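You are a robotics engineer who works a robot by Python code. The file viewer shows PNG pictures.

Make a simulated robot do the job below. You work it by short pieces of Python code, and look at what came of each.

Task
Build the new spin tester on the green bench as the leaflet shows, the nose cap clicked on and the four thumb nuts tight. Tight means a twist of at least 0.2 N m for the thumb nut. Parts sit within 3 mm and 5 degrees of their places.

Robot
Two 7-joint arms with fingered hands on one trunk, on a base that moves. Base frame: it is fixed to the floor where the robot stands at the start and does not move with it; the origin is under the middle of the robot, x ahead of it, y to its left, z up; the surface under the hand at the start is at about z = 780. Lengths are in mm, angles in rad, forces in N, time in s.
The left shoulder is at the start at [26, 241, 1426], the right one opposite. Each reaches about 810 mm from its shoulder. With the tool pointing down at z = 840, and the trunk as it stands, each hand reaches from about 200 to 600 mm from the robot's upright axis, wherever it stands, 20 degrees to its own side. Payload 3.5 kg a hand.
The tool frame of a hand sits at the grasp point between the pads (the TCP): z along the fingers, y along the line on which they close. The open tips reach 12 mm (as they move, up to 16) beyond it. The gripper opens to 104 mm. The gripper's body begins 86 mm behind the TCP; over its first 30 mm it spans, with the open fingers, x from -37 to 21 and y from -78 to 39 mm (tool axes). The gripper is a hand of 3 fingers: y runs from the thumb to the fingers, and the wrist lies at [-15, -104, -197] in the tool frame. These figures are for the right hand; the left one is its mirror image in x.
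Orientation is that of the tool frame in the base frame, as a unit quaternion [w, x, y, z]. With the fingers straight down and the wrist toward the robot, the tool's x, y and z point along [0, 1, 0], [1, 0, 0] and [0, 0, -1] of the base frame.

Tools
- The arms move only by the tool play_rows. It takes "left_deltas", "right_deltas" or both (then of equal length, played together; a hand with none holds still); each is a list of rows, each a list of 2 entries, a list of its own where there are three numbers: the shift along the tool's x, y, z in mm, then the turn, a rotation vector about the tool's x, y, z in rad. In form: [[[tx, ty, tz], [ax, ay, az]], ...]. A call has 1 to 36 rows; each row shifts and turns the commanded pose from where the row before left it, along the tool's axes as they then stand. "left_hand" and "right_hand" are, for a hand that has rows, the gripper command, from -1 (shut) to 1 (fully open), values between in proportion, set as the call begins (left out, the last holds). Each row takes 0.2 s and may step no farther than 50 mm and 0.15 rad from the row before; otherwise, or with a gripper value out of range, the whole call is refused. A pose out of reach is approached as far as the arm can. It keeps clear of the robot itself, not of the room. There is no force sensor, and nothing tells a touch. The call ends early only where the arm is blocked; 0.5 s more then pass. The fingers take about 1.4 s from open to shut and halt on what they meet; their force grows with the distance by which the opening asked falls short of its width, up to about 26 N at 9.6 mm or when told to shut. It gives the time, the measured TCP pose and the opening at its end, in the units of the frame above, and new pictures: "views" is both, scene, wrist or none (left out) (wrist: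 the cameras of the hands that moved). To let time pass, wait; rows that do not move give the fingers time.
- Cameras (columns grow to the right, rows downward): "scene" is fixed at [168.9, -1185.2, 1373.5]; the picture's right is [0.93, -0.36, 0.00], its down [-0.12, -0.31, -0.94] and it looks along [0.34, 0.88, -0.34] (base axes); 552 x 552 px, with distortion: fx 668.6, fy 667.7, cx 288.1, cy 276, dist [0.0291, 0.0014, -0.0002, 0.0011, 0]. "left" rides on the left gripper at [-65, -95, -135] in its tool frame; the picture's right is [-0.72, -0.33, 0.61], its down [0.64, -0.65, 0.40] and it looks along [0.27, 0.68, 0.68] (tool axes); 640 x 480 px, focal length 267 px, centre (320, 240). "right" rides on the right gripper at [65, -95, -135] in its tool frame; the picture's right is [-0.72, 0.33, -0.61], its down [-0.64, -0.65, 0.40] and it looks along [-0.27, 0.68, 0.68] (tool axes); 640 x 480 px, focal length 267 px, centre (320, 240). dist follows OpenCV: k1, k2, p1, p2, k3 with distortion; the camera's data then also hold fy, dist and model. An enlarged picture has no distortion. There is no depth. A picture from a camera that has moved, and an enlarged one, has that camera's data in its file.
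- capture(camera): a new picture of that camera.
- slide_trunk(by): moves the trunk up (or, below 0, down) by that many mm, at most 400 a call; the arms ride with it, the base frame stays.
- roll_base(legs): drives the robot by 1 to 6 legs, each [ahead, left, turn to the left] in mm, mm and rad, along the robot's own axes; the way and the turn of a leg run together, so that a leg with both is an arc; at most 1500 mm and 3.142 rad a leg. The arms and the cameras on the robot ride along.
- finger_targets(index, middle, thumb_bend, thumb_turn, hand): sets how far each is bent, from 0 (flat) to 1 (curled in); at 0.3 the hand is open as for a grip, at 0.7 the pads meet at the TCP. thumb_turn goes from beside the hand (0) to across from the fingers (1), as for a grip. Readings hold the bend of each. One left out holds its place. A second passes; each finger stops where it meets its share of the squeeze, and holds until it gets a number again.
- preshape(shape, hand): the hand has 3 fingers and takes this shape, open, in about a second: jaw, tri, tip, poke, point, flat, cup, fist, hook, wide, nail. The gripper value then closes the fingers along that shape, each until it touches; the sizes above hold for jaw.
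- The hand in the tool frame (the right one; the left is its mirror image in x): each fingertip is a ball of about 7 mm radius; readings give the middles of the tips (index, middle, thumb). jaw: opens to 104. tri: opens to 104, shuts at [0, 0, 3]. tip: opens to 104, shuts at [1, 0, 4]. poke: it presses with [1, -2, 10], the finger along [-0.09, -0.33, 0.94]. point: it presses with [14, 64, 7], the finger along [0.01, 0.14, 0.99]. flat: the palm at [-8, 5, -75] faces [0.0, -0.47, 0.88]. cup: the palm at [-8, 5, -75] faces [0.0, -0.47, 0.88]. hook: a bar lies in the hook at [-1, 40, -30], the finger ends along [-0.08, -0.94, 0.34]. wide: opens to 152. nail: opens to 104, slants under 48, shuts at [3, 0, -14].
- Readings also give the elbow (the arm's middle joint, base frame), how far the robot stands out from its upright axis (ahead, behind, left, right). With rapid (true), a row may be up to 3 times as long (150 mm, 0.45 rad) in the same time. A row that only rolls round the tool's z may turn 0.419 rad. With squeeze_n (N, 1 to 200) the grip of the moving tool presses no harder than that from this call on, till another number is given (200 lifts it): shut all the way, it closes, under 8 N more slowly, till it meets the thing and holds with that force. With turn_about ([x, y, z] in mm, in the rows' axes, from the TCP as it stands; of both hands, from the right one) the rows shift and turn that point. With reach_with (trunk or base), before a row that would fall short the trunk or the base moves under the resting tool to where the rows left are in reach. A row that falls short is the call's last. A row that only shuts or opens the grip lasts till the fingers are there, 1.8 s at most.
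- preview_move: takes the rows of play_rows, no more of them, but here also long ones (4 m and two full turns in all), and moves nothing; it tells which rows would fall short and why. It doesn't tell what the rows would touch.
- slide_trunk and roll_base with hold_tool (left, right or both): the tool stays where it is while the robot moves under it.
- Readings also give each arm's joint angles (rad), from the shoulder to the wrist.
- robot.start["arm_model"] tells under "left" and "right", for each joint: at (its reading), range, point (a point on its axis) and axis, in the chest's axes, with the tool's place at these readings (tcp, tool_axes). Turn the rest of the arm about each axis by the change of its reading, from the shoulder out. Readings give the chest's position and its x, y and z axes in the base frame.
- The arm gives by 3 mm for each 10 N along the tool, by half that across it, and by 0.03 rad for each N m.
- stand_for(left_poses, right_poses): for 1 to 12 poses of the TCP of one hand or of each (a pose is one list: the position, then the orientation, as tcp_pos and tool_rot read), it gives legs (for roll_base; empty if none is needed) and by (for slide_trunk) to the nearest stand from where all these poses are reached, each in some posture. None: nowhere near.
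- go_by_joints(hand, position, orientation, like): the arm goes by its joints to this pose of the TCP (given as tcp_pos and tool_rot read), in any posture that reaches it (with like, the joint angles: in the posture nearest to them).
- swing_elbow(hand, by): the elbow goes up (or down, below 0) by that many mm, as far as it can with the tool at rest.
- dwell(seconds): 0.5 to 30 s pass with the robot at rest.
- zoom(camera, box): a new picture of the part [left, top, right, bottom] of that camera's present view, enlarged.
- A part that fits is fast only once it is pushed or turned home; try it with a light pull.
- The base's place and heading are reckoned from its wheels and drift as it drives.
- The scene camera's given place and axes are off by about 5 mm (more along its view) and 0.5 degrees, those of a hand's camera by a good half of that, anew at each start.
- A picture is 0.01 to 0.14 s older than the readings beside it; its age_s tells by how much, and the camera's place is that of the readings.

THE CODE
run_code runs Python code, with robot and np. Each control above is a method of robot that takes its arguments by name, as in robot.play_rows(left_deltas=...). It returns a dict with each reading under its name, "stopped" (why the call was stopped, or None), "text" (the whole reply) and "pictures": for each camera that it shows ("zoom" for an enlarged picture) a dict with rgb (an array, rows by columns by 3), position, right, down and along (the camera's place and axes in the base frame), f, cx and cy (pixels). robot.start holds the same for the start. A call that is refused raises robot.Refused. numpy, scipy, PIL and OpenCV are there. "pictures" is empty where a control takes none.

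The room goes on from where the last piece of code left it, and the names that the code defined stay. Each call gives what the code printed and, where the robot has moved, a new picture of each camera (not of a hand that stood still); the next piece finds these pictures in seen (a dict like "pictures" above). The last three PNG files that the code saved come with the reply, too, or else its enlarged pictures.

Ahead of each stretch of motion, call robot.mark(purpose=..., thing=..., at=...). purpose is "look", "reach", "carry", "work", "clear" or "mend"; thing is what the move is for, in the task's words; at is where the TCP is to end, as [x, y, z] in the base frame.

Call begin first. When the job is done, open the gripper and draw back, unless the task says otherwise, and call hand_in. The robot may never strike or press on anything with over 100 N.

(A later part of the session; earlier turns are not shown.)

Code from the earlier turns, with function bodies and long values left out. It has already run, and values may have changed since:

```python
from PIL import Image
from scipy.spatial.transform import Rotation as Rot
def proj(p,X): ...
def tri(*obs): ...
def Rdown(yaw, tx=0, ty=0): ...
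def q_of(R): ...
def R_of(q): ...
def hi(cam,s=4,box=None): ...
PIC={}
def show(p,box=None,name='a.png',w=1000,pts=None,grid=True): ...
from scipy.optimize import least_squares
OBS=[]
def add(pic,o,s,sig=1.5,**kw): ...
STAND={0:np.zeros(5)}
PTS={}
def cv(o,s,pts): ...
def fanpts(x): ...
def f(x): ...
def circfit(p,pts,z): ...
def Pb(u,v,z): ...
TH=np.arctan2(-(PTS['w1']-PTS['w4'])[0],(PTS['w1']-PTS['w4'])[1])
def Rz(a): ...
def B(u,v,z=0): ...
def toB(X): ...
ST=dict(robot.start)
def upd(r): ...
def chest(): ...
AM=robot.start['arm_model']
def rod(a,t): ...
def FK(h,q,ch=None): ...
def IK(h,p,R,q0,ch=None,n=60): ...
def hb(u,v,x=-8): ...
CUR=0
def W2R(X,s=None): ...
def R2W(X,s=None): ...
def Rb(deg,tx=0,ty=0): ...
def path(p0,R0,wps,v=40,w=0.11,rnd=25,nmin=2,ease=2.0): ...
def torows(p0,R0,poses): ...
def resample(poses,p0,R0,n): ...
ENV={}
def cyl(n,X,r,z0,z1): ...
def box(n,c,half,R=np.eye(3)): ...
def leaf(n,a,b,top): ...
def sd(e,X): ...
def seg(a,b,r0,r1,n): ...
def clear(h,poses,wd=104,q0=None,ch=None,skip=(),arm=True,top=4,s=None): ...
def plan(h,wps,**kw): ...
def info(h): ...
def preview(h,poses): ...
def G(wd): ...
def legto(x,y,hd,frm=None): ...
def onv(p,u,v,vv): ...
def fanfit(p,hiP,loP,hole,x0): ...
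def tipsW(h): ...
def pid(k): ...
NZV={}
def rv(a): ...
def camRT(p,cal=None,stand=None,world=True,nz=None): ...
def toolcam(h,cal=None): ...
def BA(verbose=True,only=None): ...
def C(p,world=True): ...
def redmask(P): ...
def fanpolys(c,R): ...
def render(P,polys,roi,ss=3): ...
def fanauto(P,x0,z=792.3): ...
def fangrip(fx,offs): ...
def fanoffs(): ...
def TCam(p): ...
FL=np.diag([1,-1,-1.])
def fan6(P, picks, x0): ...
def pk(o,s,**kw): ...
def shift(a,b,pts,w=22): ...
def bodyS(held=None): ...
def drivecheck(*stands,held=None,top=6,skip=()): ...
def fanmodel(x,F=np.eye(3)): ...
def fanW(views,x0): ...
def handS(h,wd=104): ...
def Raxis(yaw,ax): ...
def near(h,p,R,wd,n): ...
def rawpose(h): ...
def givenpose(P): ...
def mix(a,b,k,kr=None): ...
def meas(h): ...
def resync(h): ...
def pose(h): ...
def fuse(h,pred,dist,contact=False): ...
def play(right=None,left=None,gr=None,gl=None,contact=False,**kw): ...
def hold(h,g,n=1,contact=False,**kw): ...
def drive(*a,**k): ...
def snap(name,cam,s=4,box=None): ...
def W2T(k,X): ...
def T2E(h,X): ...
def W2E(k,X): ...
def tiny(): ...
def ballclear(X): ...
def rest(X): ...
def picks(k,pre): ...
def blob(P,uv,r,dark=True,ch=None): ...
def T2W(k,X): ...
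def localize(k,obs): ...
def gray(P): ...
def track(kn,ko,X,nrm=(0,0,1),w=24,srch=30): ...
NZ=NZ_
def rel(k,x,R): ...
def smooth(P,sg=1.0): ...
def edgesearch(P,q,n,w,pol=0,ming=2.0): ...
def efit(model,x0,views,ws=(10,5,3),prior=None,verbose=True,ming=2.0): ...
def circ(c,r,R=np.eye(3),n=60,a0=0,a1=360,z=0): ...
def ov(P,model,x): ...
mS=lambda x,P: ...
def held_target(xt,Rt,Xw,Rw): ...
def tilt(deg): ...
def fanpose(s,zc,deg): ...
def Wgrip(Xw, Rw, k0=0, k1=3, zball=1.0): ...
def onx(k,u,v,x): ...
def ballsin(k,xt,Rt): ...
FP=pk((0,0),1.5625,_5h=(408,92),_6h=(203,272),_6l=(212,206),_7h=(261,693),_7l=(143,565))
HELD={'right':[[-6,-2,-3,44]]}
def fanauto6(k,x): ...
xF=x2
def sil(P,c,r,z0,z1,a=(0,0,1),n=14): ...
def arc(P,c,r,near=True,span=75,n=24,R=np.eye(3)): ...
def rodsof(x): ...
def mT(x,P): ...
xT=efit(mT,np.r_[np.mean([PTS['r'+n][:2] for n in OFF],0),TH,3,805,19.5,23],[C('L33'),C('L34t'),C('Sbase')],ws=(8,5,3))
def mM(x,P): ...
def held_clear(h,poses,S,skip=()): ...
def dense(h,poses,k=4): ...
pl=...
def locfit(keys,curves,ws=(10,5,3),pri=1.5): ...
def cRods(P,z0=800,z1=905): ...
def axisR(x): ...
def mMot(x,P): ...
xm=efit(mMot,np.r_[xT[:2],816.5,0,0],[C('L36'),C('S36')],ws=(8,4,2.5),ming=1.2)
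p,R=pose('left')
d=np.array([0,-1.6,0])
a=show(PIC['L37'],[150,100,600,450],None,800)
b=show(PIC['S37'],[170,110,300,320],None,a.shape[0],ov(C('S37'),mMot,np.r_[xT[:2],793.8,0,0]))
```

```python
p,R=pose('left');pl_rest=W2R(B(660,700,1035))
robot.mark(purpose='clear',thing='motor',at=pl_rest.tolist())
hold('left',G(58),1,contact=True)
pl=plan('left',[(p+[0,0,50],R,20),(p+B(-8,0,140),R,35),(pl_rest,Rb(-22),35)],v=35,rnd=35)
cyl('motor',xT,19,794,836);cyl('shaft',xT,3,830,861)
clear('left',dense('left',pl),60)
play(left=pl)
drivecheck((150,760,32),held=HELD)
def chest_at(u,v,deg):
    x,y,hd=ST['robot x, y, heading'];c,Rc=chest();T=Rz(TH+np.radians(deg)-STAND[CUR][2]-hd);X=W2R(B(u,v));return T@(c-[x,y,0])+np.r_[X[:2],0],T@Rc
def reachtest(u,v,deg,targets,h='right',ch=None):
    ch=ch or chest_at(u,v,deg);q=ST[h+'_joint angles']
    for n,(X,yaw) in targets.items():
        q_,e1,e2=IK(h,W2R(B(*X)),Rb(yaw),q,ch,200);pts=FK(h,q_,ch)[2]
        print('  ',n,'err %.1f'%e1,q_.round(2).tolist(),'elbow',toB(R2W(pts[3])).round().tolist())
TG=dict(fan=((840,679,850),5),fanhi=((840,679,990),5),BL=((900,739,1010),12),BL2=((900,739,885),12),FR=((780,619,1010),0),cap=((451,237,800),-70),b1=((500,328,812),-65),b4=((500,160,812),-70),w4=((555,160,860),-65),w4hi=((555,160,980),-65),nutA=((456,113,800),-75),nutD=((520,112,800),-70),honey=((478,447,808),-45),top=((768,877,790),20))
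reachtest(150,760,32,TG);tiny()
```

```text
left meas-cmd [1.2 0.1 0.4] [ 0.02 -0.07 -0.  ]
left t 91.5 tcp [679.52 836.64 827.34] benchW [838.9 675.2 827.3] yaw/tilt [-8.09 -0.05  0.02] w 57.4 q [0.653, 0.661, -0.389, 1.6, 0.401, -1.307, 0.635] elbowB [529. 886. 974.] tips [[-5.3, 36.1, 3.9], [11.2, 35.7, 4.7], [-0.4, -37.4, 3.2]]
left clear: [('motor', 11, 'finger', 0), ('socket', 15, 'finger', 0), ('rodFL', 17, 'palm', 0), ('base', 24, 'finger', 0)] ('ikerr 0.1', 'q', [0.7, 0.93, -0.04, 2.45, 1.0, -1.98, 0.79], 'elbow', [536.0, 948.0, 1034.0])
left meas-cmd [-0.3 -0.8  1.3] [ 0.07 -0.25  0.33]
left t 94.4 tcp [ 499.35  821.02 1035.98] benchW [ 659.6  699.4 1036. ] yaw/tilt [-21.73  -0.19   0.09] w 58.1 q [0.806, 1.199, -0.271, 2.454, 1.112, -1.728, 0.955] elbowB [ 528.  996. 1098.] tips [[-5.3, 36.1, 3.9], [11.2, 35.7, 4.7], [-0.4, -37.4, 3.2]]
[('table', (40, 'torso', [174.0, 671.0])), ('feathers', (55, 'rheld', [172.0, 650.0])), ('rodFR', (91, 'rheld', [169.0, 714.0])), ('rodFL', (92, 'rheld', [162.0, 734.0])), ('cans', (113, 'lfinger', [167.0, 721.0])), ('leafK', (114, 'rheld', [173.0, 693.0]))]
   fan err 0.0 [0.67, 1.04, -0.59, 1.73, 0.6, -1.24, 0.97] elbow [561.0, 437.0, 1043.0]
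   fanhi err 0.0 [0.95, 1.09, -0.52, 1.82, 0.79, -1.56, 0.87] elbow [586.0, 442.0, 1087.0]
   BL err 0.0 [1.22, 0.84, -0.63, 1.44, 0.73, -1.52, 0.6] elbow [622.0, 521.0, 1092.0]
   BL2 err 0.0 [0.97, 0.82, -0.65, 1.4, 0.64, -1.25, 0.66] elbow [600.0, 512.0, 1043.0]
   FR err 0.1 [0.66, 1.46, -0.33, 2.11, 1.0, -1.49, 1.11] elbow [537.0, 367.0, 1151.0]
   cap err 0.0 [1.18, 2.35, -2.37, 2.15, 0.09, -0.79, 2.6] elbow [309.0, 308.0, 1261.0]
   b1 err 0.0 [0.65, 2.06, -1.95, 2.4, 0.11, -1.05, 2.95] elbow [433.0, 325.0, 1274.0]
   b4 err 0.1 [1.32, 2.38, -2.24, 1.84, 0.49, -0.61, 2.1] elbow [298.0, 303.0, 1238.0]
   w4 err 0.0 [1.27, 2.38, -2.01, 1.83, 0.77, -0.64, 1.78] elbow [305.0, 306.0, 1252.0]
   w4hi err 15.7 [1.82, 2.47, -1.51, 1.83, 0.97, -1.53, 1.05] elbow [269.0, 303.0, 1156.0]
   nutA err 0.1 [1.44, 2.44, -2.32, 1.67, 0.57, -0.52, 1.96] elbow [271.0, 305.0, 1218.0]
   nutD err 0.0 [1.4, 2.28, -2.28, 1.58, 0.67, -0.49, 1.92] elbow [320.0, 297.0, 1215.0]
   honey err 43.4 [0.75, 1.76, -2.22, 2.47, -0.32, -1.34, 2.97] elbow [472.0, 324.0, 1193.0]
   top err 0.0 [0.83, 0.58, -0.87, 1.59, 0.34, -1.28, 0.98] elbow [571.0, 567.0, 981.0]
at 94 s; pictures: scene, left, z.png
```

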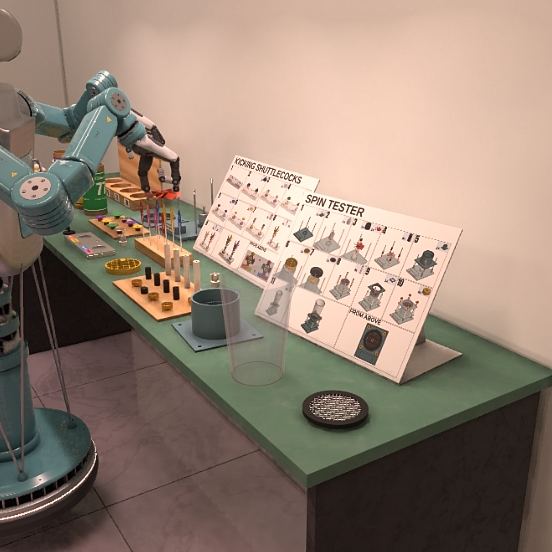

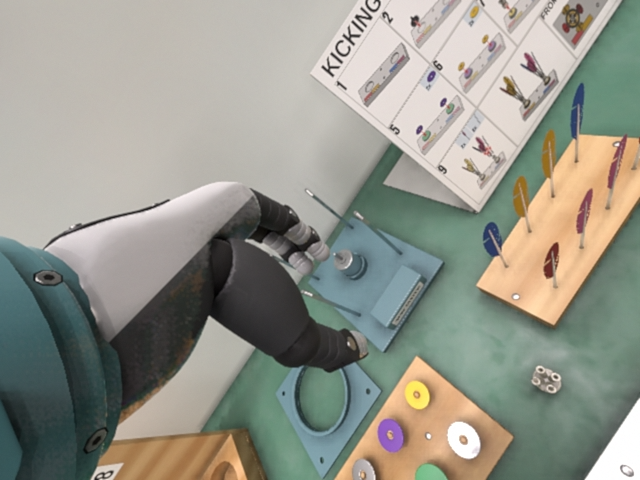

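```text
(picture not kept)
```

```python
def simpath(ch,q,start,wps,h='right'):
    P=path(*start,[(W2R(B(*X)),Rb(y)) for X,y in wps],v=25,w=.07);mx=0;Q=[];E=[];jump=0
    for p,R in P:
        q2,e1,e2=IK(h,p,R,q,ch);jump=max(jump,np.abs(q2-q).max());q=q2;mx=max(mx,e1+200*e2);Q.append(q);E.append(toB(R2W(FK(h,q,ch)[2][3])))
    Q=np.array(Q);E=np.array(E);m=np.minimum(Q-AM[h]['lo'],AM[h]['hi']-Q).min(0)
    return q,P[-1],'err %.1f margin %s jump %.2f minElbowZ %d'%(mx,m.round(2).tolist(),jump,E[:,2].min())
for st in ((155,700,12),(155,740,18),(155,720,24),(155,780,24)):
    ch=chest_at(*st);q=np.array(ST['right_joint angles']);cur=FK('right',q,ch)[:2];print(st)
    for nm,wps in (('fan',[((840,679,990),10),((840,679,850),10)]),('cap',[((840,679,990),10),((560,330,985),-35),((451,237,900),-50),((451,237,800),-50)]),('back',[((480,270,960),-50),((660,520,1000),-15),((900,739,1010),15),((900,739,885),15)]),('b1',[((900,739,990),15),((560,400,985),-35),((500,328,900),-50),((500,328,812),-50)]),('back',[((500,328,960),-50),((780,619,1000),0),((780,619,885),0)]),('nutA',[((780,619,990),0),((520,250,980),-50),((456,113,800),-60)]),('back',[((500,200,980),-50),((900,739,1010),15)])):
        q,cur,s=simpath(ch,q,cur,wps);print('   ',nm,s,q.round(1).tolist())
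tiny()
```

```text
(155, 700, 12)
    fan err 0.1 margin [1.65, 0.76, 1.63, 0.32, 1.9, 0.27, 2.25] jump 0.13 minElbowZ 1026 [1.1, 0.4, -0.9, 1.2, 0.5, -1.2, 0.7]
    cap err 48.4 margin [1.22, 0.05, 1.26, 0.05, 1.74, 0.13, 0.21] jump 0.37 minElbowZ 1028 [0.1, 1.9, -1.3, 2.4, -0.1, -1.1, 2.8]
    back err 175.6 margin [0.1, 0.03, 1.29, 0.03, 1.59, 0.89, 0.16] jump 0.38 minElbowZ 1249 [-1.1, 2.5, 0.8, 1.6, 0.9, -0.4, 1.5]
    b1 err 172.6 margin [0.08, 0.03, 1.45, 0.09, 1.5, 0.46, 0.08] jump 0.43 minElbowZ 1234 [-0.8, 2.2, -0.3, 2.4, 0.3, -1.2, 2.9]
    back err 125.0 margin [0.03, 0.03, 1.65, 0.03, 1.51, 0.88, 0.08] jump 1.20 minElbowZ 1233 [-1.1, 2.5, 0.8, 1.7, 0.9, -0.9, 1.7]
    nutA err 19.1 margin [0.03, 0.03, 1.49, 0.04, 1.68, 0.03, 1.26] jump 0.16 minElbowZ 973 [-0.6, 0.4, 1.0, 2.0, 0.4, -1.2, 0.8]
    back err 136.9 margin [0.13, 0.04, 1.32, 0.03, 1.56, 0.13, 1.3] jump 0.18 minElbowZ 974 [-1.0, 2.5, 1.0, 1.5, 1.2, -0.6, 1.1]
(155, 740, 18)
    fan err 0.1 margin [1.76, 1.03, 1.74, 0.32, 1.9, 0.27, 2.25] jump 0.10 minElbowZ 1018 [1.0, 0.6, -0.8, 1.5, 0.5, -1.2, 0.7]
    cap err 23.7 margin [1.6, 0.03, 0.51, 0.03, 1.81, 0.29, 0.44] jump 0.22 minElbowZ 1020 [0.9, 2.1, -2.1, 2.3, -0.1, -0.8, 2.6]
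    back err 93.7 margin [0.11, 0.03, 0.53, 0.05, 1.42, 1.09, 0.45] jump 0.53 minElbowZ 1249 [-1.0, 2.5, 0.7, 1.5, 1.1, -0.4, 1.4]
    b1 err 90.2 margin [0.07, 0.03, 1.53, 0.04, 1.47, 0.03, 1.37] jump 0.35 minElbowZ 1005 [-1.1, 0.7, 0.6, 2.5, 0.2, -1.3, 1.6]
    back err 63.5 margin [0.04, 1.11, 1.19, 0.04, 1.86, 0.03, 1.45] jump 0.31 minElbowZ 1016 [0.8, 0.8, -0.7, 1.9, 0.5, -1.5, 1.0]
    nutA err 8.3 margin [1.37, 0.04, 0.42, 0.05, 1.84, 0.21, 0.87] jump 0.50 minElbowZ 1018 [1.2, 2.2, -2.1, 1.9, 0.3, -0.5, 2.1]
    back err 0.2 margin [1.4, 0.03, 0.44, 0.08, 1.82, 0.45, 0.88] jump 0.65 minElbowZ 1128 [1.6, 0.5, -1.1, 1.1, 0.9, -1.3, 0.6]
(155, 720, 24)
    fan err 0.1 margin [1.82, 1.14, 1.8, 0.31, 1.9, 0.27, 2.18] jump 0.09 minElbowZ 1019 [0.9, 0.7, -0.8, 1.6, 0.5, -1.3, 0.8]
    cap err 73.6 margin [1.47, 0.03, 0.42, 0.05, 1.77, 0.31, 0.04] jump 1.49 minElbowZ 1021 [0.8, 2.1, -2.1, 2.3, -0.3, -0.9, 2.8]
    back err 71.1 margin [0.44, 0.05, 0.44, 0.03, 1.59, 0.06, 0.19] jump 1.46 minElbowZ 1007 [1.2, 0.6, -1.0, 1.2, 0.7, -1.2, 0.7]
    b1 err 83.6 margin [1.08, 0.03, 1.23, 0.05, 1.54, 0.28, 0.03] jump 0.48 minElbowZ 1065 [-0.1, 2.0, -1.2, 2.5, -0.0, -1.1, 3.0]
    back err 82.0 margin [0.38, 0.03, 1.0, 0.05, 1.62, 0.86, 0.03] jump 1.40 minElbowZ 1254 [-0.8, 2.5, 0.3, 1.9, 0.8, -0.7, 2.1]
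    nutA err 99.9 margin [0.41, 0.03, 0.32, 0.04, 1.66, 0.51, 0.57] jump 1.28 minElbowZ 1115 [1.2, 2.2, -2.2, 1.9, 0.1, -0.5, 2.4]
    back err 101.2 margin [0.31, 0.03, 0.34, 0.1, 0.18, 1.35, 0.06] jump 2.76 minElbowZ 1256 [-0.8, 2.5, 0.4, 1.3, -0.4, 0.3, 2.9]
(155, 780, 24)
    fan err 0.1 margin [1.84, 1.22, 1.89, 0.31, 1.89, 0.27, 2.24] jump 0.07 minElbowZ 1027 [0.8, 0.9, -0.7, 1.6, 0.6, -1.2, 0.8]
    cap err 174.7 margin [1.2, 0.03, 0.35, 0.06, 1.71, 0.45, 0.19] jump 1.85 minElbowZ 1029 [0.9, 2.2, -2.2, 2.1, -0.4, -0.7, 2.8]
    back err 81.4 margin [0.11, 0.05, 0.37, 0.05, 0.03, 1.16, 0.2] jump 2.37 minElbowZ 1240 [-1.0, 2.5, 0.3, 1.3, 2.8, -0.1, -0.2]
    b1 err 98.9 margin [0.12, 0.05, 1.05, 0.04, 0.03, 0.87, 2.38] jump 0.45 minElbowZ 1237 [-1.0, 2.3, -0.9, 2.4, 2.8, 1.1, 0.6]
    back err 77.3 margin [0.2, 0.04, 1.04, 0.05, 0.04, 0.87, 2.11] jump 0.66 minElbowZ 1242 [-0.6, 2.5, -0.2, 1.9, 2.8, 0.3, 0.0]
    nutA err 98.5 margin [0.54, 0.04, 0.89, 0.14, 0.04, 1.34, 1.92] jump 1.08 minElbowZ 1232 [-0.2, 1.9, -1.7, 1.6, 2.3, 0.6, 0.9]
    back err 63.2 margin [0.33, 0.03, 0.87, 0.27, 0.17, 0.86, 1.47] jump 1.40 minElbowZ 1238 [-0.8, 2.5, 0.6, 1.3, 1.8, -0.6, 0.8]
at 94 s; pictures: z.png
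```

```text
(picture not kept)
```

```python
def chest_model(u,v,deg,z):
    k=(1427-z)/249;fw=7.5+49.5*k;tl=np.radians(1+7.7*k);hd=TH+np.radians(deg)-STAND[CUR][2];X=W2R(B(u,v))
    return np.r_[X[:2]+fw*np.array([np.cos(hd),np.sin(hd)]),z],Rz(hd)@rv(np.array([0,tl,0.]))
def tour(st,z,verbose=False):
    ch=chest_model(*st,z);q=np.array(ST['right_joint angles']);cur=FK('right',q,chest_model(*st,1178))[:2];q=IK('right',*cur,q,ch,200)[0];out=[]
    M=((690,450,1000),-15)
    for nm,wps in (('fan',[((840,679,990),10),((840,679,850),10)]),('cap',[((840,679,990),10),M,((480,260,900),-50),((451,237,800),-50)]),('back',[((480,260,950),-50),M,((900,739,1010),15),((900,739,885),15)]),('b1',[((900,739,990),15),M,((510,320,940),-50),((500,328,812),-50)]),('back',[((510,320,940),-50),M,((780,619,1000),5),((780,619,885),5)]),('nutA',[((780,619,990),5),M,((500,150,900),-55),((456,113,800),-55)]),('back',[((500,150,950),-55),M,((900,739,1010),15)])):
        q,cur,s=simpath(ch,q,cur,wps);out.append(float(s.split()[1]))
        if verbose:print('   ',nm,s,q.round(1).tolist())
    return out
for z in (1250,1320,1390):
    for st in ((155,720,15),(155,740,22),(155,780,22),(155,760,30),(155,820,30),(155,820,40)):
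        print(z,st,tour(st,z))
tiny()
```

```text
1250 (155, 720, 15) [0.1, 0.1, 181.4, 177.8, 28.8, 0.1, 136.5]
1250 (155, 740, 22) [0.1, 0.1, 121.6, 117.4, 30.9, 0.1, 45.7]
1250 (155, 780, 22) [0.1, 0.1, 102.8, 98.4, 0.2, 26.0, 22.4]
1250 (155, 760, 30) [0.1, 45.5, 40.5, 35.5, 7.6, 0.1, 0.1]
1250 (155, 820, 30) [0.1, 0.1, 21.2, 16.0, 0.1, 0.2, 0.1]
1250 (155, 820, 40) [0.1, 55.0, 50.6, 35.4, 31.2, 12.7, 7.5]
1320 (155, 720, 15) [0.1, 0.2, 45.2, 42.5, 0.1, 0.2, 166.8]
1320 (155, 740, 22) [0.1, 22.2, 17.7, 2.3, 0.1, 52.7, 49.0]
1320 (155, 780, 22) [0.1, 17.6, 18.0, 0.1, 0.1, 61.1, 56.9]
1320 (155, 760, 30) [0.1, 63.9, 59.6, 6.1, 14.3, 91.9, 87.5]
1320 (155, 820, 30) [0.1, 79.0, 74.8, 0.1, 0.1, 0.2, 0.2]
1320 (155, 820, 40) [0.1, 134.1, 127.9, 79.9, 75.4, 9.7, 4.2]
1390 (155, 720, 15) [38.5, 34.4, 93.6, 90.2, 0.1, 0.1, 41.9]
1390 (155, 740, 22) [5.2, 0.2, 57.0, 53.5, 0.1, 4.0, 19.6]
1390 (155, 780, 22) [0.1, 0.1, 46.1, 42.4, 0.1, 22.6, 19.0]
1390 (155, 760, 30) [0.0, 30.4, 72.2, 285.0, 289.8, 372.9, 291.6]
1390 (155, 820, 30) [0.2, 83.7, 83.0, 73.2, 88.3, 121.1, 33.9]
1390 (155, 820, 40) [0.1, 134.6, 97.6, 104.0, 100.7, 99.0, 32.4]
at 94 s; pictures: z.png
```

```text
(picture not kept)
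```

```python
def IK(h,p,R,q0,ch=None,n=60,na=3):
    m=AM[h];q=np.array(q0,float)
    for it in range(n):
        pp,RR,pts,ax=FK(h,q,ch)
        e=np.r_[(p-pp)/200,Rot.from_matrix(R@RR.T).as_rotvec()]
        if np.abs(e).max()<5e-4 and it>=na:break
        J=np.r_[np.cross(ax,pp-pts).T/200,ax.T];e2=e*min(1,.4/(np.linalg.norm(e)+1e-9));w=np.ones(7)
        for _ in range(3):
            Jw=J*w;dq=w*(Jw.T@np.linalg.solve(Jw@Jw.T+1e-3*np.eye(6),e2))
            bad=((q+dq<m['lo']+.02)|(q+dq>m['hi']-.02))&(w>0)
            if not bad.any():break
            w[bad]=0
        if it<na:
            g=np.maximum(0,m['lo']+.45-q)-np.maximum(0,q-m['hi']+.45);g[3]=0;nv=np.linalg.svd(J)[2][-1];dq=dq+nv*np.clip(nv@g*.6,-.05,.05)
        q=np.clip(q+dq,m['lo']+.02,m['hi']-.02)
    return q,np.linalg.norm(e[:3])*200,np.linalg.norm(e[3:])
def tour(st,z,h,verbose=False,M=((690,430,1000),-20)):
    ch=chest_model(*st,z);q=np.array([.7,.7,-.4,1.6,.45,-1.36,.64]);cur=(W2R(B(840,679,990)),Rb(0));q=IK(h,*cur,q,ch,200)[0];out=[]
    y0=10 if h=='right' else 0
    for nm,wps in (('mid',[((840,679,850),y0)]),('cap',[((840,679,990),y0),M,((500,250,900),-55),((451,237,800),-55)]),('back',[((520,260,940),-55),M,((900,739,1010),y0+5),((900,739,885),y0+5)]),('b1',[((900,739,990),y0),M,((530,300,940),-55),((500,328,812),-55)]),('back',[((530,300,940),-55),M,((780,619,1000),y0),((780,619,885),y0)]),('nutA',[((780,619,990),y0),M,((520,150,900),-60),((456,113,800),-60)]),('back',[((520,150,950),-60),M,((900,739,1010),y0+5)])):
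        q,cur,s=simpath(ch,q,cur,wps,h);out.append(float(s.split()[1]))
        if verbose:print('   ',nm,s,q.round(1).tolist())
    return out
for z in (1178,1280):
    for st in ((155,720,15),(155,780,20),(155,840,25)):print('R',z,st,tour(st,z,'right'))
    for st in ((155,420,-25),(155,480,-25),(155,540,-25),(155,480,-35),(155,560,-35)):print('L',z,st,tour(st,z,'left'))
tiny()
```

```text
R 1178 (155, 720, 15) [0.0, 9.6, 144.6, 141.9, 34.5, 0.0, 94.8]
R 1178 (155, 780, 20) [0.1, 0.1, 37.0, 33.7, 0.1, 0.1, 0.1]
R 1178 (155, 840, 25) [0.0, 0.1, 0.1, 0.1, 0.0, 0.0, 0.1]
L 1178 (155, 420, -25) [0.0, 0.1, 0.0, 0.0, 0.0, 0.0, 0.0]
L 1178 (155, 480, -25) [0.0, 0.1, 0.0, 0.0, 0.0, 0.0, 0.0]
L 1178 (155, 540, -25) [0.1, 0.1, 0.0, 0.0, 0.0, 120.2, 129.9]
L 1178 (155, 480, -35) [0.0, 0.2, 0.0, 0.0, 0.0, 0.0, 0.0]
L 1178 (155, 560, -35) [0.1, 0.2, 0.0, 0.0, 0.0, 0.0, 0.0]
R 1280 (155, 720, 15) [0.0, 0.1, 17.8, 15.5, 0.0, 0.0, 0.0]
R 1280 (155, 780, 20) [0.0, 0.0, 0.0, 0.0, 0.0, 0.0, 0.0]
R 1280 (155, 840, 25) [0.0, 0.0, 0.0, 0.0, 0.0, 0.0, 0.0]
L 1280 (155, 420, -25) [0.0, 0.0, 0.0, 0.0, 0.0, 0.0, 0.0]
L 1280 (155, 480, -25) [0.0, 0.0, 0.0, 0.0, 0.0, 0.0, 0.0]
L 1280 (155, 540, -25) [0.0, 0.0, 0.0, 0.0, 0.0, 118.5, 144.7]
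L 1280 (155, 480, -35) [0.0, 0.0, 0.0, 0.0, 0.0, 0.0, 0.0]
L 1280 (155, 560, -35) [0.0, 0.1, 0.0, 0.0, 0.0, 195.7, 42.5]
at 94 s; pictures: z.png
```

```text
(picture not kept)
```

```python
robot.mark(purpose='carry',thing='fan',at=[672,845,860])
upd(robot.slide_trunk(by=80));resync('left');resync('right');print(ST['chest position'],ST['chest axes'])
drivecheck((148,800,22),held=HELD)
drive((148,800,22));info('right');info('left')
snap('R38','right',4,[240,225,400,345]);print(shift('R32','R38',list(FP.values())))
snap('R38w','right',3,[0,0,426,480]);show(PIC['R38w'],None,'a.png',1200,[proj(C('R38w'),PTS[n]) for n in ('rFR','rFL','rBL','rBR','fFR','fFL','fBL','fBR','tpFL','tpBL','tpBR')])
```

```text
[62.8, 605.1, 1255.7] [[0.9715, -0.2189, -0.0911], [0.2198, 0.9755, 0.0], [0.0889, -0.02, 0.9958]]
[('table', (41, 'torso', [173.0, 698.0])), ('cans', (118, 'lfinger', [161.0, 767.0])), ('feathers', (135, 'rheld', [173.0, 672.0])), ('honey', (148, 'torso', [155.0, 595.0])), ('speed', (157, 'lfinger', [173.0, 690.0])), ('rodFR', (162, 'rheld', [166.0, 751.0]))]
legs [[-13.88, 210.36, 0.83]] at [-24.1, 805.6, 0.58] [151.78 791.54   0.  ] stand 3 chest [4.0, 824.7, 1256.1] [527.0, 240.0, 588.0, 506.0]
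right t 98.9 tcp [ 490.98  899.55 1110.74] benchW [ 668.7  777.9 1110.7] yaw/tilt [33.8  -0.23  0.02] w 37.2 q [1.052, 0.735, -0.6, 2.124, 0.922, -1.761, 0.675] elbowB [ 540.  488. 1141.] tips [[-0.7, 23.1, 4.6], [-8.5, -2.9, -55.3], [-0.2, -28.9, 4.0]]
left t 98.9 tcp [ 151.87 1291.11 1114.7 ] benchW [ 423.4 1234.1 1114.7] yaw/tilt [24.41 -0.06 -0.06] w 58.1 q [0.833, 1.155, -0.368, 2.374, 1.073, -1.721, 0.918] elbowB [ 115. 1335. 1176.] tips [[-5.3, 36.1, 3.9], [11.2, 35.7, 4.7], [-0.4, -37.4, 3.2]]
[[ 1.77 -1.58]
 [ 4.68 -1.  ]
 [ 4.26 -0.71]
 [ 5.88 -1.  ]
 [ 5.48 -0.46]]
a.png origin 0 0 scale 0.8333
at 99 s; pictures: scene, right, left, a.png
```

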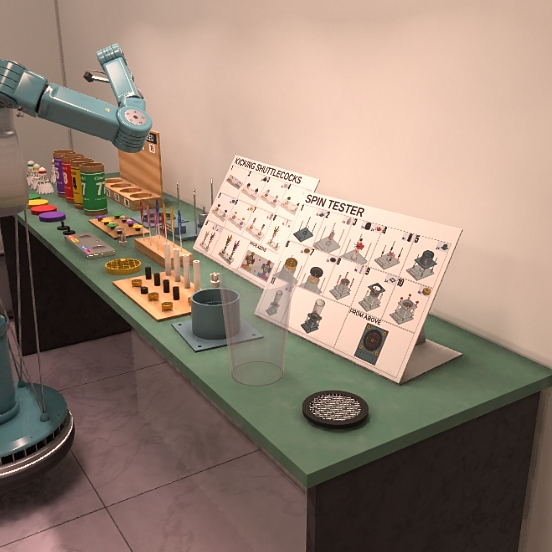

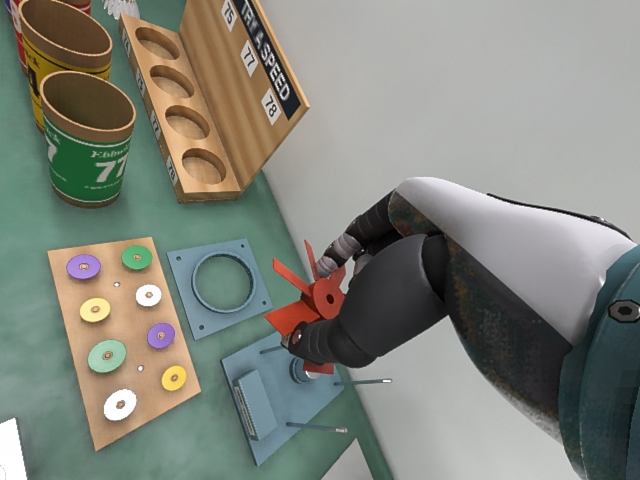

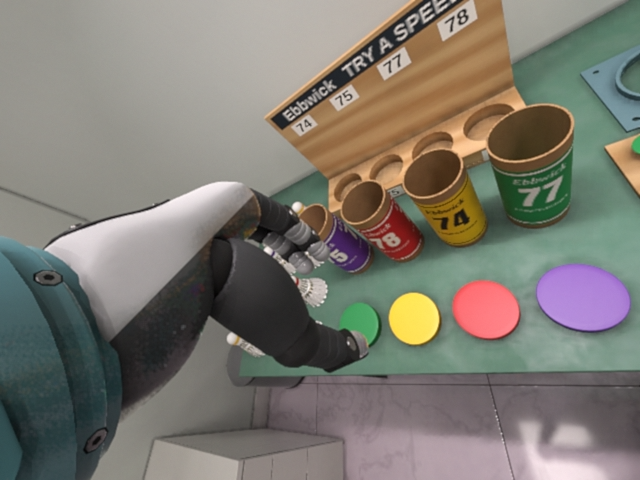

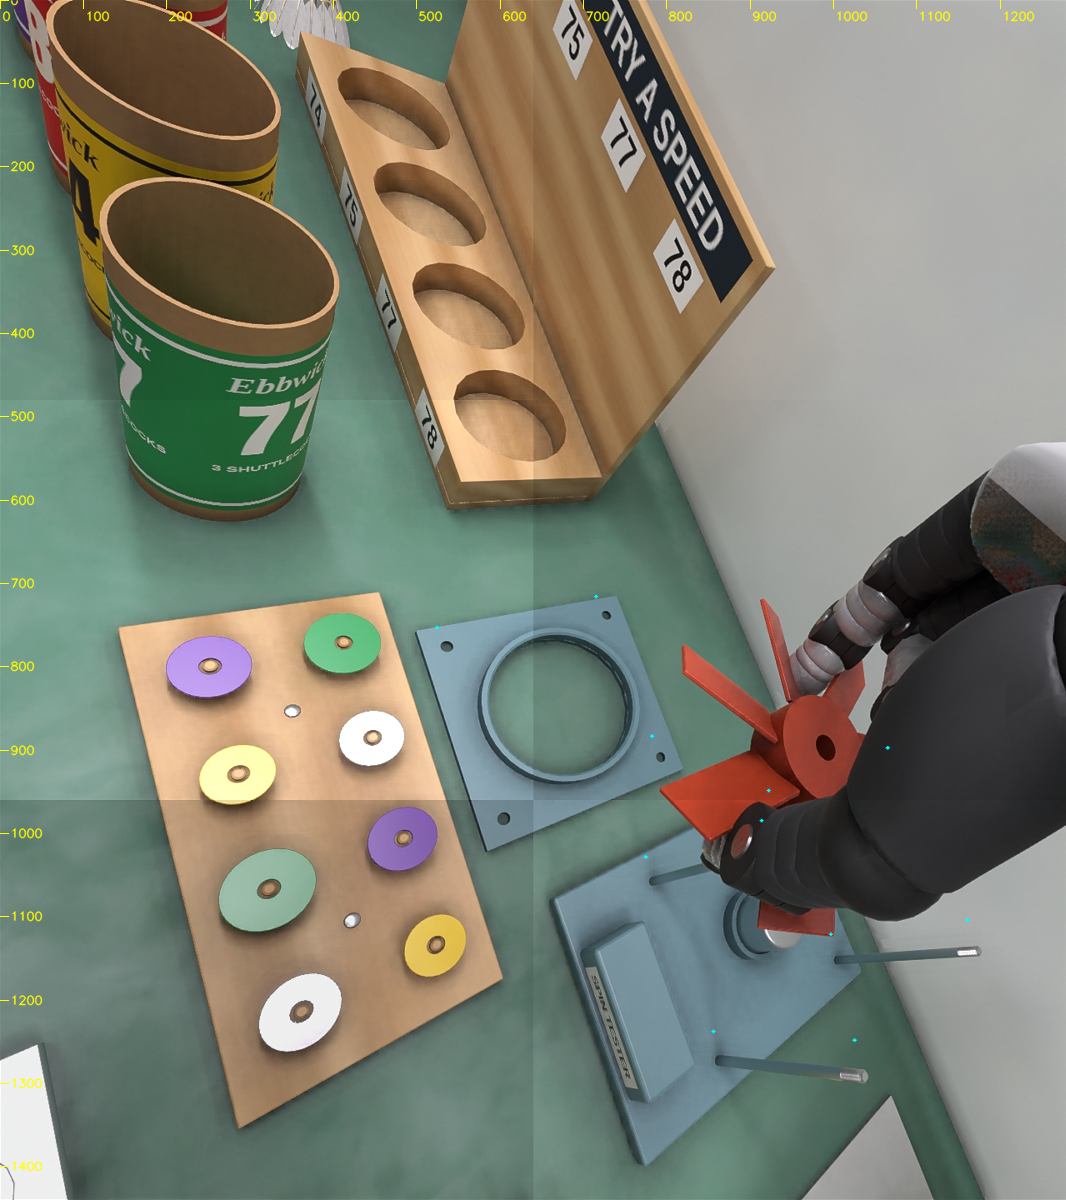

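```python
def standfit(*keys):
    ob=[o for o in OBS if o[0] in keys and o[1] in PTS];s0=STAND[CUR].copy()
    for k in keys:NZV.pop(pid(k),None)
    def f(x):
        st=dict(STAND);st[CUR]=x[:3];r=[]
        for k,n,u,v,sg in ob:
            P=PIC[k];R,t=camRT(P,stand=st,nz=x[3:]);Y=(PTS[n]-t)@R;r+=list((Y[:2]/Y[2]*P['f']+[P['cx'],P['cy']]-[u,v])/sg)
        return np.r_[r,x[3:]/NZ]
    s=least_squares(f,np.r_[s0[:3],np.zeros(6)],loss='soft_l1');STAND[CUR]=s.x[:3]
    for k in keys:NZV[pid(k)]=s.x[3:]
    print('stand',CUR,s.x[:2].round(1),np.degrees(s.x[2]).round(2),'nz',s.x[3:6].round(1),'res',np.abs(s.fun[:-6]).max().round(1),'robot at',toB(R2W(np.r_[ST['robot x, y, heading'][:2],0])).round(1))
add('R38w',(0,0),.8333,tpFL=(447,646),tpBL=(607,615),tpBR=(660,757),pegY=(436,944),fFR=(720,1059),fFL=(654,881),fBR=(838,959),rFR=(863,1076),rBR=(978,951))
standfit('R38w')
add('R38w',(0,0),.8333,tpFR=(504,818))
Rs=Rb(8);xt,Rt=np.array([-6.3,-2.1,-8.4]),FL@rv(np.r_[xF[3:5],0])
ax=Rt[:,2];print(ax)
def level_for(ax,yaw):
    # hand orientation near heading yaw that makes the held axis (tool frame) vertical
    R=Rb(yaw) if np.isscalar(yaw) else yaw;a=R@ax;c=np.cross(a,[0,0,1]);return rv(c/np.linalg.norm(c)*np.arcsin(np.linalg.norm(c)))@R if np.linalg.norm(c)>1e-6 else R
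ax=np.array([-.025,.07,-1]);ax/=np.linalg.norm(ax);Rs=level_for(ax,8)
ps=W2R(np.r_[xT[:2],860.8+12+12])-Rs@xt
pr=plan('right',[(ps+B(-15,0,130),Rs,35),(ps+[0,0,60],Rs,30),(ps,Rs,20)],rnd=45)
clear('right',dense('right',pr),40);held_clear('right',dense('right',pr),[[-6+40*np.cos(a),-2+40*np.sin(a),-2,6] for a in np.arange(12)*np.pi/6]);preview('right',pr);print(ps);tiny()
```

```text
stand 3 [-8.4 10.4] 0.99 nz [ 0.   0.  -0.1] res 0.9 robot at [145.8 803.5   0. ]
[-0.03  0.08 -1.  ]
right clear: [('shaft', 17, 'finger', 55), ('motor', 29, 'finger', 55), ('rodBL', 29, 'finger', 48), ('rodFL', 41, 'palm', 55)] ('ikerr 0.1', 'q', [0.87, 0.81, -0.95, 1.38, 0.54, -0.95, 0.84], 'elbow', [518.0, 475.0, 1107.0])
held clear [('shaft', (33, 55)), ('rodFL', (35, 39)), ('rodFR', (36, 40)), ('rodBL', (36, 55))]
every row is in reach
[681.23 829.59 876.41]
at 99 s; pictures: scene, z.png
```

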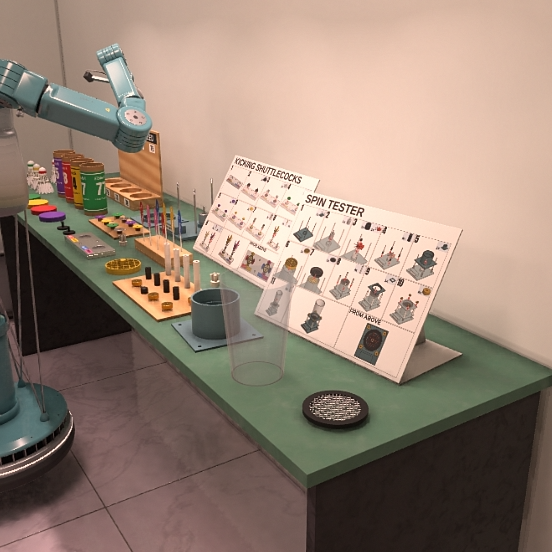

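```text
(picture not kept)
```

```python
import inspect
print(ps, toB(ps), len(pr))
```

```text
[681.23 829.59 876.41] [845.43 661.48 876.41] 14
at 99 s; pictures: none, as the robot has not moved
```

```python
for p,R in pr: print(toB(R2W(p)).round(1), R[:,2].round(2))
print(ps,Rs)
for k,v in ENV.items(): print(k,v)
print({k:np.round(toB(v),1).tolist() for k,v in PTS.items()})
print(STAND)
```

```text
[ 675.2  788.1 1106.8] [ 0.01  0.   -1.  ]
[ 693.2  775.9 1094.9] [ 0.01  0.01 -1.  ]
[ 717.8  759.1 1078.6] [ 0.02  0.01 -1.  ]
[ 742.4  742.4 1062.2] [ 0.04  0.01 -1.  ]
[ 767.   725.6 1045.9] [ 0.05  0.01 -1.  ]
[ 791.6  708.9 1029.6] [ 0.06  0.   -1.  ]
[ 813.4  694.8 1011.4] [ 0.07  0.   -1.  ]
[828.1 687.1 988.5] [ 0.07  0.   -1.  ]
[836.  685.3 961.8] [ 0.07  0.   -1.  ]
[839.9 685.4 936.6] [ 0.07  0.   -1.  ]
[841.6 685.4 914.7] [ 0.07  0.   -1.  ]
[841.6 685.4 895.2] [ 0.07  0.   -1.  ]
[841.6 685.4 881.1] [ 0.07  0.   -1.  ]
[841.6 685.4 876.4] [ 0.07  0.   -1.  ]
[681.23 829.59 876.41] [[-0.35  0.93  0.07]
 [ 0.94  0.35  0.  ]
 [-0.02  0.07 -1.  ]]
table ('b', array([663. , 660. , 766.4]), array([ 287., 1205.,   15.]), array([[1., 0., 0.],
       [0., 1., 0.],
       [0., 0., 1.]]))
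wall ('b', array([1002.,  600., 1200.]), array([  50., 2000., 1200.]), array([[1., 0., 0.],
       [0., 1., 0.],
       [0., 0., 1.]]))
leafS ('b', array([ 713.7 , -205.93,  913.48]), array([211.02, 149.1 ,   6.  ]), array([[-0.15,  0.5 ,  0.85],
       [ 0.99,  0.08,  0.13],
       [ 0.  ,  0.87, -0.5 ]]))
leafK ('b', array([786.36, 301.96, 914.13]), array([209.49, 149.53,   3.  ]), array([[ 0.01,  0.5 ,  0.87],
       [ 1.  , -0.  , -0.01],
       [ 0.  ,  0.87, -0.5 ]]))
tube ('c', array([ 475.3 , -246.74]), 65, 781, 970)
duct ('c', array([498.37, -39.39]), 51, 781, 861)
honey ('c', array([478.64, 446.55]), 46, 781, 812)
screen ('c', array([ 512.09, -432.8 ]), 55, 781, 792)
w1 ('c', array([553.24, 323.89]), 7.2, 787, np.float64(871.8767970069534))
w2 ('c', array([553.41, 269.16]), 7.2, 787, np.float64(871.8880019025636))
w3 ('c', array([553.29, 213.93]), 7.2, 787, np.float64(871.8635139006296))
w4 ('c', array([553.24, 158.36]), 7.2, 787, np.float64(871.878866106828))
b1 ('c', array([499.35, 326.15]), 7.2, 787, np.float64(817.6184769243646))
b2 ('c', array([499.58, 270.32]), 7.2, 787, np.float64(817.6218631206418))
b3 ('c', array([499.45, 214.76]), 7.2, 787, np.float64(817.6336925471355))
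b4 ('c', array([499.18, 159.35]), 7.2, 787, np.float64(817.6320896467478))
nutA ('c', array([455.05, 112.73]), 13, 787, 802)
nutB ('c', array([452.92, 185.2 ]), 13, 787, 802)
nutC ('c', array([455.2 , 292.11]), 13, 787, 802)
nutD ('c', array([519.54, 110.73]), 13, 787, 802)
cap ('c', array([451.49, 237.45]), 9.5, 787, 804)
feathers ('b', array([612., 485., 857.]), array([32., 90., 76.]), array([[1., 0., 0.],
       [0., 1., 0.],
       [0., 0., 1.]]))
speed ('b', array([ 880., 1330.,  920.]), array([ 90., 300., 140.]), array([[1., 0., 0.],
       [0., 1., 0.],
       [0., 0., 1.]]))
cans ('b', array([ 640., 1450.,  900.]), array([ 50., 200., 130.]), array([[1., 0., 0.],
       [0., 1., 0.],
       [0., 0., 1.]]))
rodFR ('c', array([779.4 , 619.45]), 3, 790, 933)
rodFL ('c', array([780.38, 739.45]), 3, 790, 933)
rodBL ('c', array([900.37, 738.47]), 3, 790, 933)
rodBR ('c', array([899.39, 618.47]), 3, 790, 933)
base ('b', array([815., 678., 787.]), array([101. ,  79. ,   6.5]), array([[1., 0., 0.],
       [0., 1., 0.],
       [0., 0., 1.]]))
display ('b', array([744., 678., 806.]), array([19., 50., 13.]), array([[1., 0., 0.],
       [0., 1., 0.],
       [0., 0., 1.]]))
socket ('c', array([840.33, 678.69]), 24, 793, 806)
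topplate ('b', array([768., 878., 788.]), array([85., 85.,  8.]), array([[1., 0., 0.],
       [0., 1., 0.],
       [0., 0., 1.]]))
motor ('c', array([839.89, 678.96]), 19, 794, 836)
shaft ('c', array([839.89, 678.96]), 3, 830, 861)
{'nutA': [456.0, 113.5, 801.9], 'nutB': [453.8, 186.0, 801.9], 'nutD': [520.3, 111.7, 801.9], 'w4': [554.6, 159.3, 871.4], 'w3': [554.7, 214.9, 871.4], 'w2': [555.0, 270.5, 871.4], 'b4': [499.8, 159.9, 817.6], 'b3': [500.2, 215.6, 817.6], 'b2': [500.6, 271.1, 817.6], 'bdFR': [414.9, 73.5, 787.1], 'bdBR': [577.9, 72.9, 787.1], 'dFL': [446.3, 26.9, 784.9], 'dBL': [564.9, 14.1, 784.9], 'dFR': [433.5, -92.0, 784.9], 'scr1': [527.1, 88.0, 788.7], 'lTR': [823.6, -402.0, 1043.2], 'lBL': [611.2, -10.7, 784.9], 'tabC': [377.7, -543.3, 778.8], 'tile1': [384.1, -273.5, 0.1], 'kBR': [710.6, 92.9, 784.6], 'lfoot': [799.6, 17.9, 782.1], 'nutC': [456.0, 293.1, 801.9], 'b1': [500.7, 327.4, 817.5], 'bdFL': [416.5, 356.1, 787.1], 'bdBL': [580.1, 356.4, 787.1], 'kTR': [859.3, 91.0, 1044.0], 'w1': [555.4, 326.8, 871.4], 'dBR': [552.4, -104.8, 784.9], 'lBR': [675.6, -424.0, 784.8], 'p1': [694.3, -309.9, 847.8], 'p2': [700.3, -349.8, 848.1], 'p3': [674.3, -313.1, 813.3], 'p4': [680.4, -353.0, 813.4], 'fanH': [780.5, -486.1, 792.7], 'f1h': [770.0, -527.3, 791.1], 'f2h': [806.3, -519.7, 791.1], 'f3h': [822.5, -487.3, 791.1], 'f4h': [808.0, -453.9, 791.1], 'f2l': [793.7, -526.6, 781.8], 'f1l': [757.5, -522.1, 781.8], 'f5h': [771.8, -444.8, 791.1], 'f6h': [743.2, -466.7, 791.1], 'f7h': [742.2, -503.6, 791.1], 'f7l': [738.0, -490.8, 781.8], 'f6l': [750.6, -456.2, 781.7], 'gH': [714.8, -446.2, 793.3], 'g1h': [714.7, -488.2, 789.6], 'g1l': [701.0, -485.6, 780.7], 'g2h': [748.0, -472.5, 790.2], 'g2l': [737.5, -481.4, 780.5], 'g3l': [757.1, -450.1, 781.6], 'g6h': [673.9, -436.5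, 791.9], 'g6l': [675.9, -423.6, 790.0], 'g7l': [674.8, -459.9, 782.0], 'scr2': [528.2, 347.0, 788.9], 'rFR': [779.4, 618.9, 932.9], 'fFR': [779.1, 619.4, 793.8], 'tpFL': [708.0, 936.9, 784.1], 'pegY': [647.5, 766.8, 801.7], 'fscr1': [616.6, 605.3, 809.9], 'kBL': [714.0, 512.1, 784.6], 'fh1': [640.4, 577.3, 809.4], 'tpBR': [826.1, 816.0, 784.1], 'tpBL': [827.4, 935.9, 784.1], 'fBL': [900.4, 738.6, 793.8], 'fFL': [780.3, 739.5, 793.8], 'fBR': [899.9, 617.8, 793.9], 'mB': [889.1, 848.6, 822.7], 'rFL': [780.4, 739.1, 932.8], 'rBL': [900.0, 738.0, 932.9], 'rBR': [898.8, 618.2, 932.8]}
{0: array([0., 0., 0.]), 1: array([ 0.79, -0.6 ,  0.01]), 2: array([-7.96,  5.72, -0.  ]), 3: array([-8.44, 10.35,  0.02])}
at 99 s; pictures: none, as the robot has not moved
```

```python
robot.mark(purpose='carry',thing='fan',at=[float(a) for a in ps])
r=play(right=pr)
snap('R60','right',4); snap('S60','scene',6,[165,180,257,272])
show(PIC['R60'],name='a.png',w=1200); show(PIC['S60'],name='b.png',w=900)
```

```text
right meas-cmd [ 1.8  0.1 -0.6] [ 0.13  0.11 -0.08]
right t 102.1 tcp [682.69 829.7  875.92] benchW [843.  685.2 875.9] yaw/tilt [ 7.98 -3.96 -1.3 ] w 35.2 q [0.726, 0.71, -0.656, 1.377, 0.454, -1.021, 0.668] elbowB [ 502.  492. 1076.] tips [[0.4, 21.6, 3.5], [-8.5, -2.9, -55.3], [0.7, -28.3, 3.6]]
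a.png origin 0 0 scale 0.4688
b.png origin 0 0 scale 1.6304
at 102 s; pictures: scene, right, a.png, b.png
```

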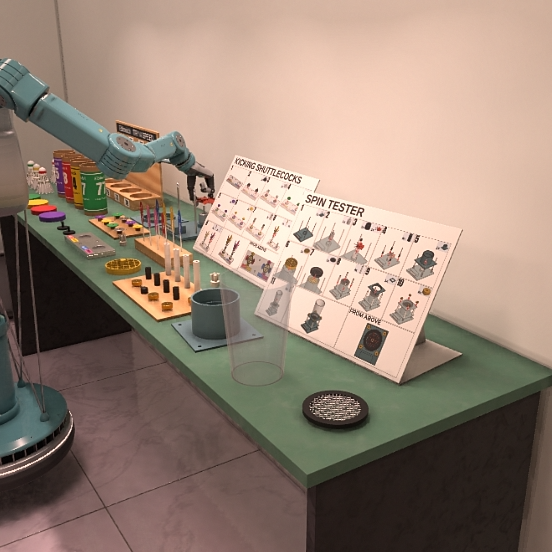

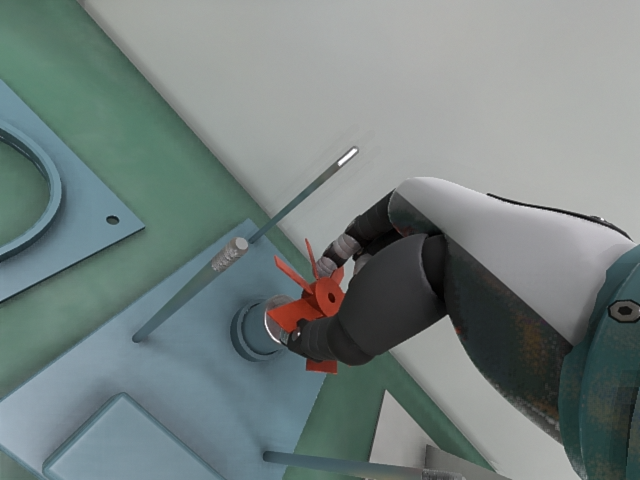

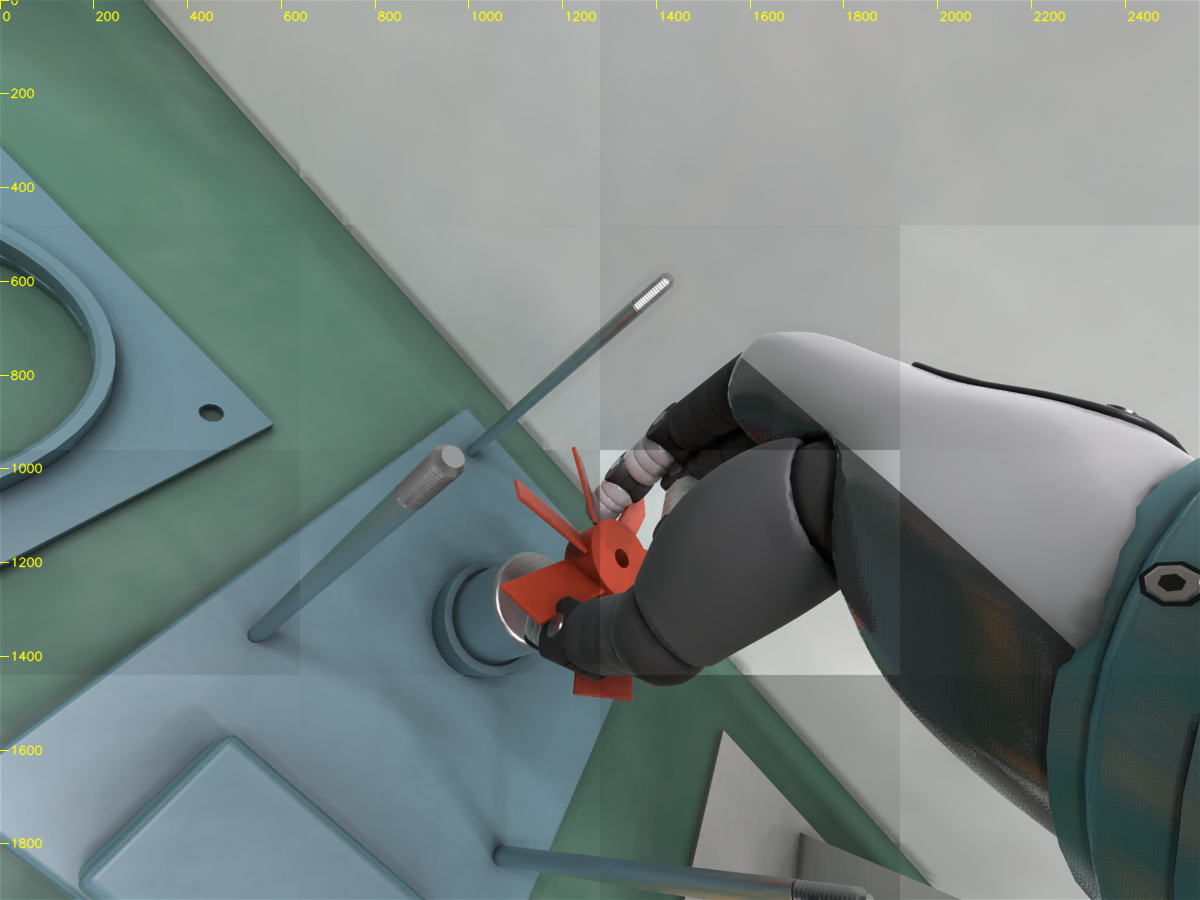

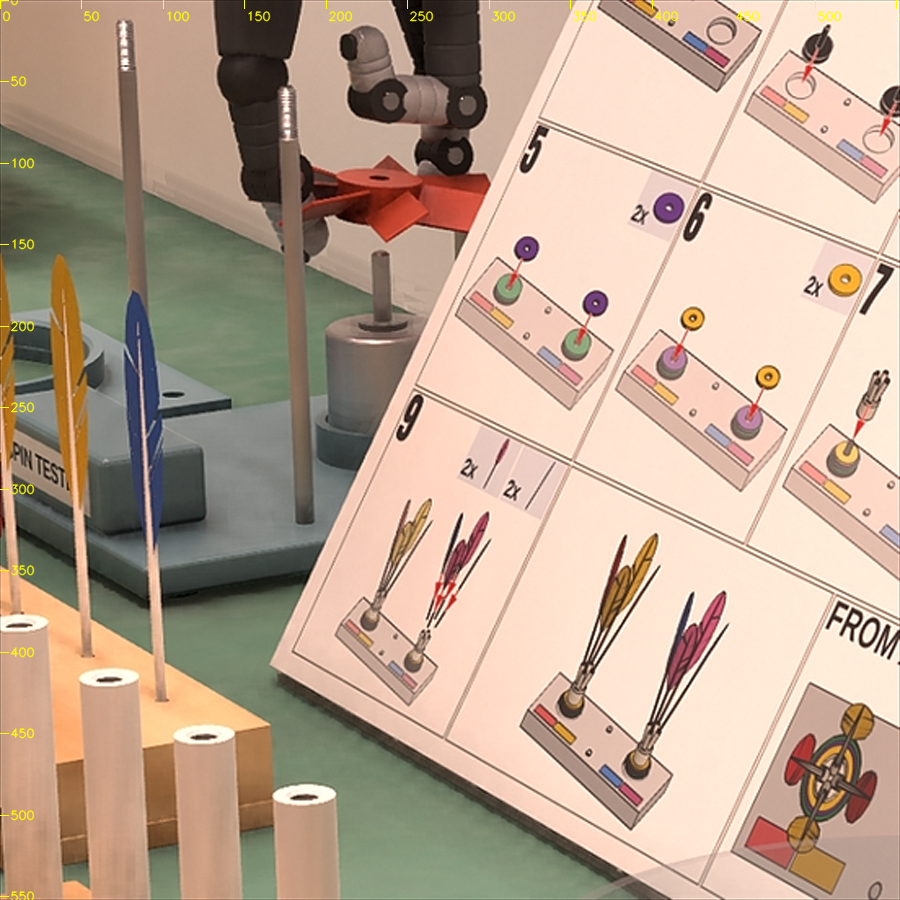

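```python
locfit(['R60'],lambda P:cRods(P,800,910))
print(xF)
xF2,mF=fanauto6('R60',xF)
print(xF2)
P=TCam('R60')
show(PIC['R60'],[900,900,1500,1550],'a.png',1100,pts=ov(P,mF,xF2)+[proj(C('R60'),c[0] if isinstance(c,tuple) else c) for c in mMot(np.r_[xT[:2],793.8,0,0],C('R60'))])
H=T2W('R60',xF2[:3]);print('hub top world',H,toB(H), 'tester',toB(np.r_[xT[:2],0]))
RF=FL@rv(np.r_[xF2[3:5],0]);ax=T2W('R60',xF2[:3]+RF[:,2]*10)-H;print(ax/10)
S=C('S60')
pts=[proj(S,T2W('R60',c)) for c in mF(xF2,P)]+[proj(S,c[0] if isinstance(c,tuple) else c) for c in mMot(np.r_[xT[:2],793.8,0,0],S)]+[proj(S,c) for c in cRods(S)]
show(PIC['S60'],[150,70,320,280],'b.png',1100,pts=pts)
```

```text
R60 nz [-1.83  0.   -0.  ] [-0.08 -0.01  0.27] inl 98 / 104
[ -5.07  -4.14 -10.72   0.08  -0.03  -4.44]
[-6.31 -1.42 -8.17  0.04 -0.   -4.42]
a.png origin 900 900 scale 1.6923
hub top world [672.48 846.23 884.18] [840.51 679.62 884.18] tester [839.89 678.96   0.  ]
[-0.04  0.01  1.  ]
b.png origin 150 70 scale 5.2381
at 102 s; pictures: a.png, b.png
```

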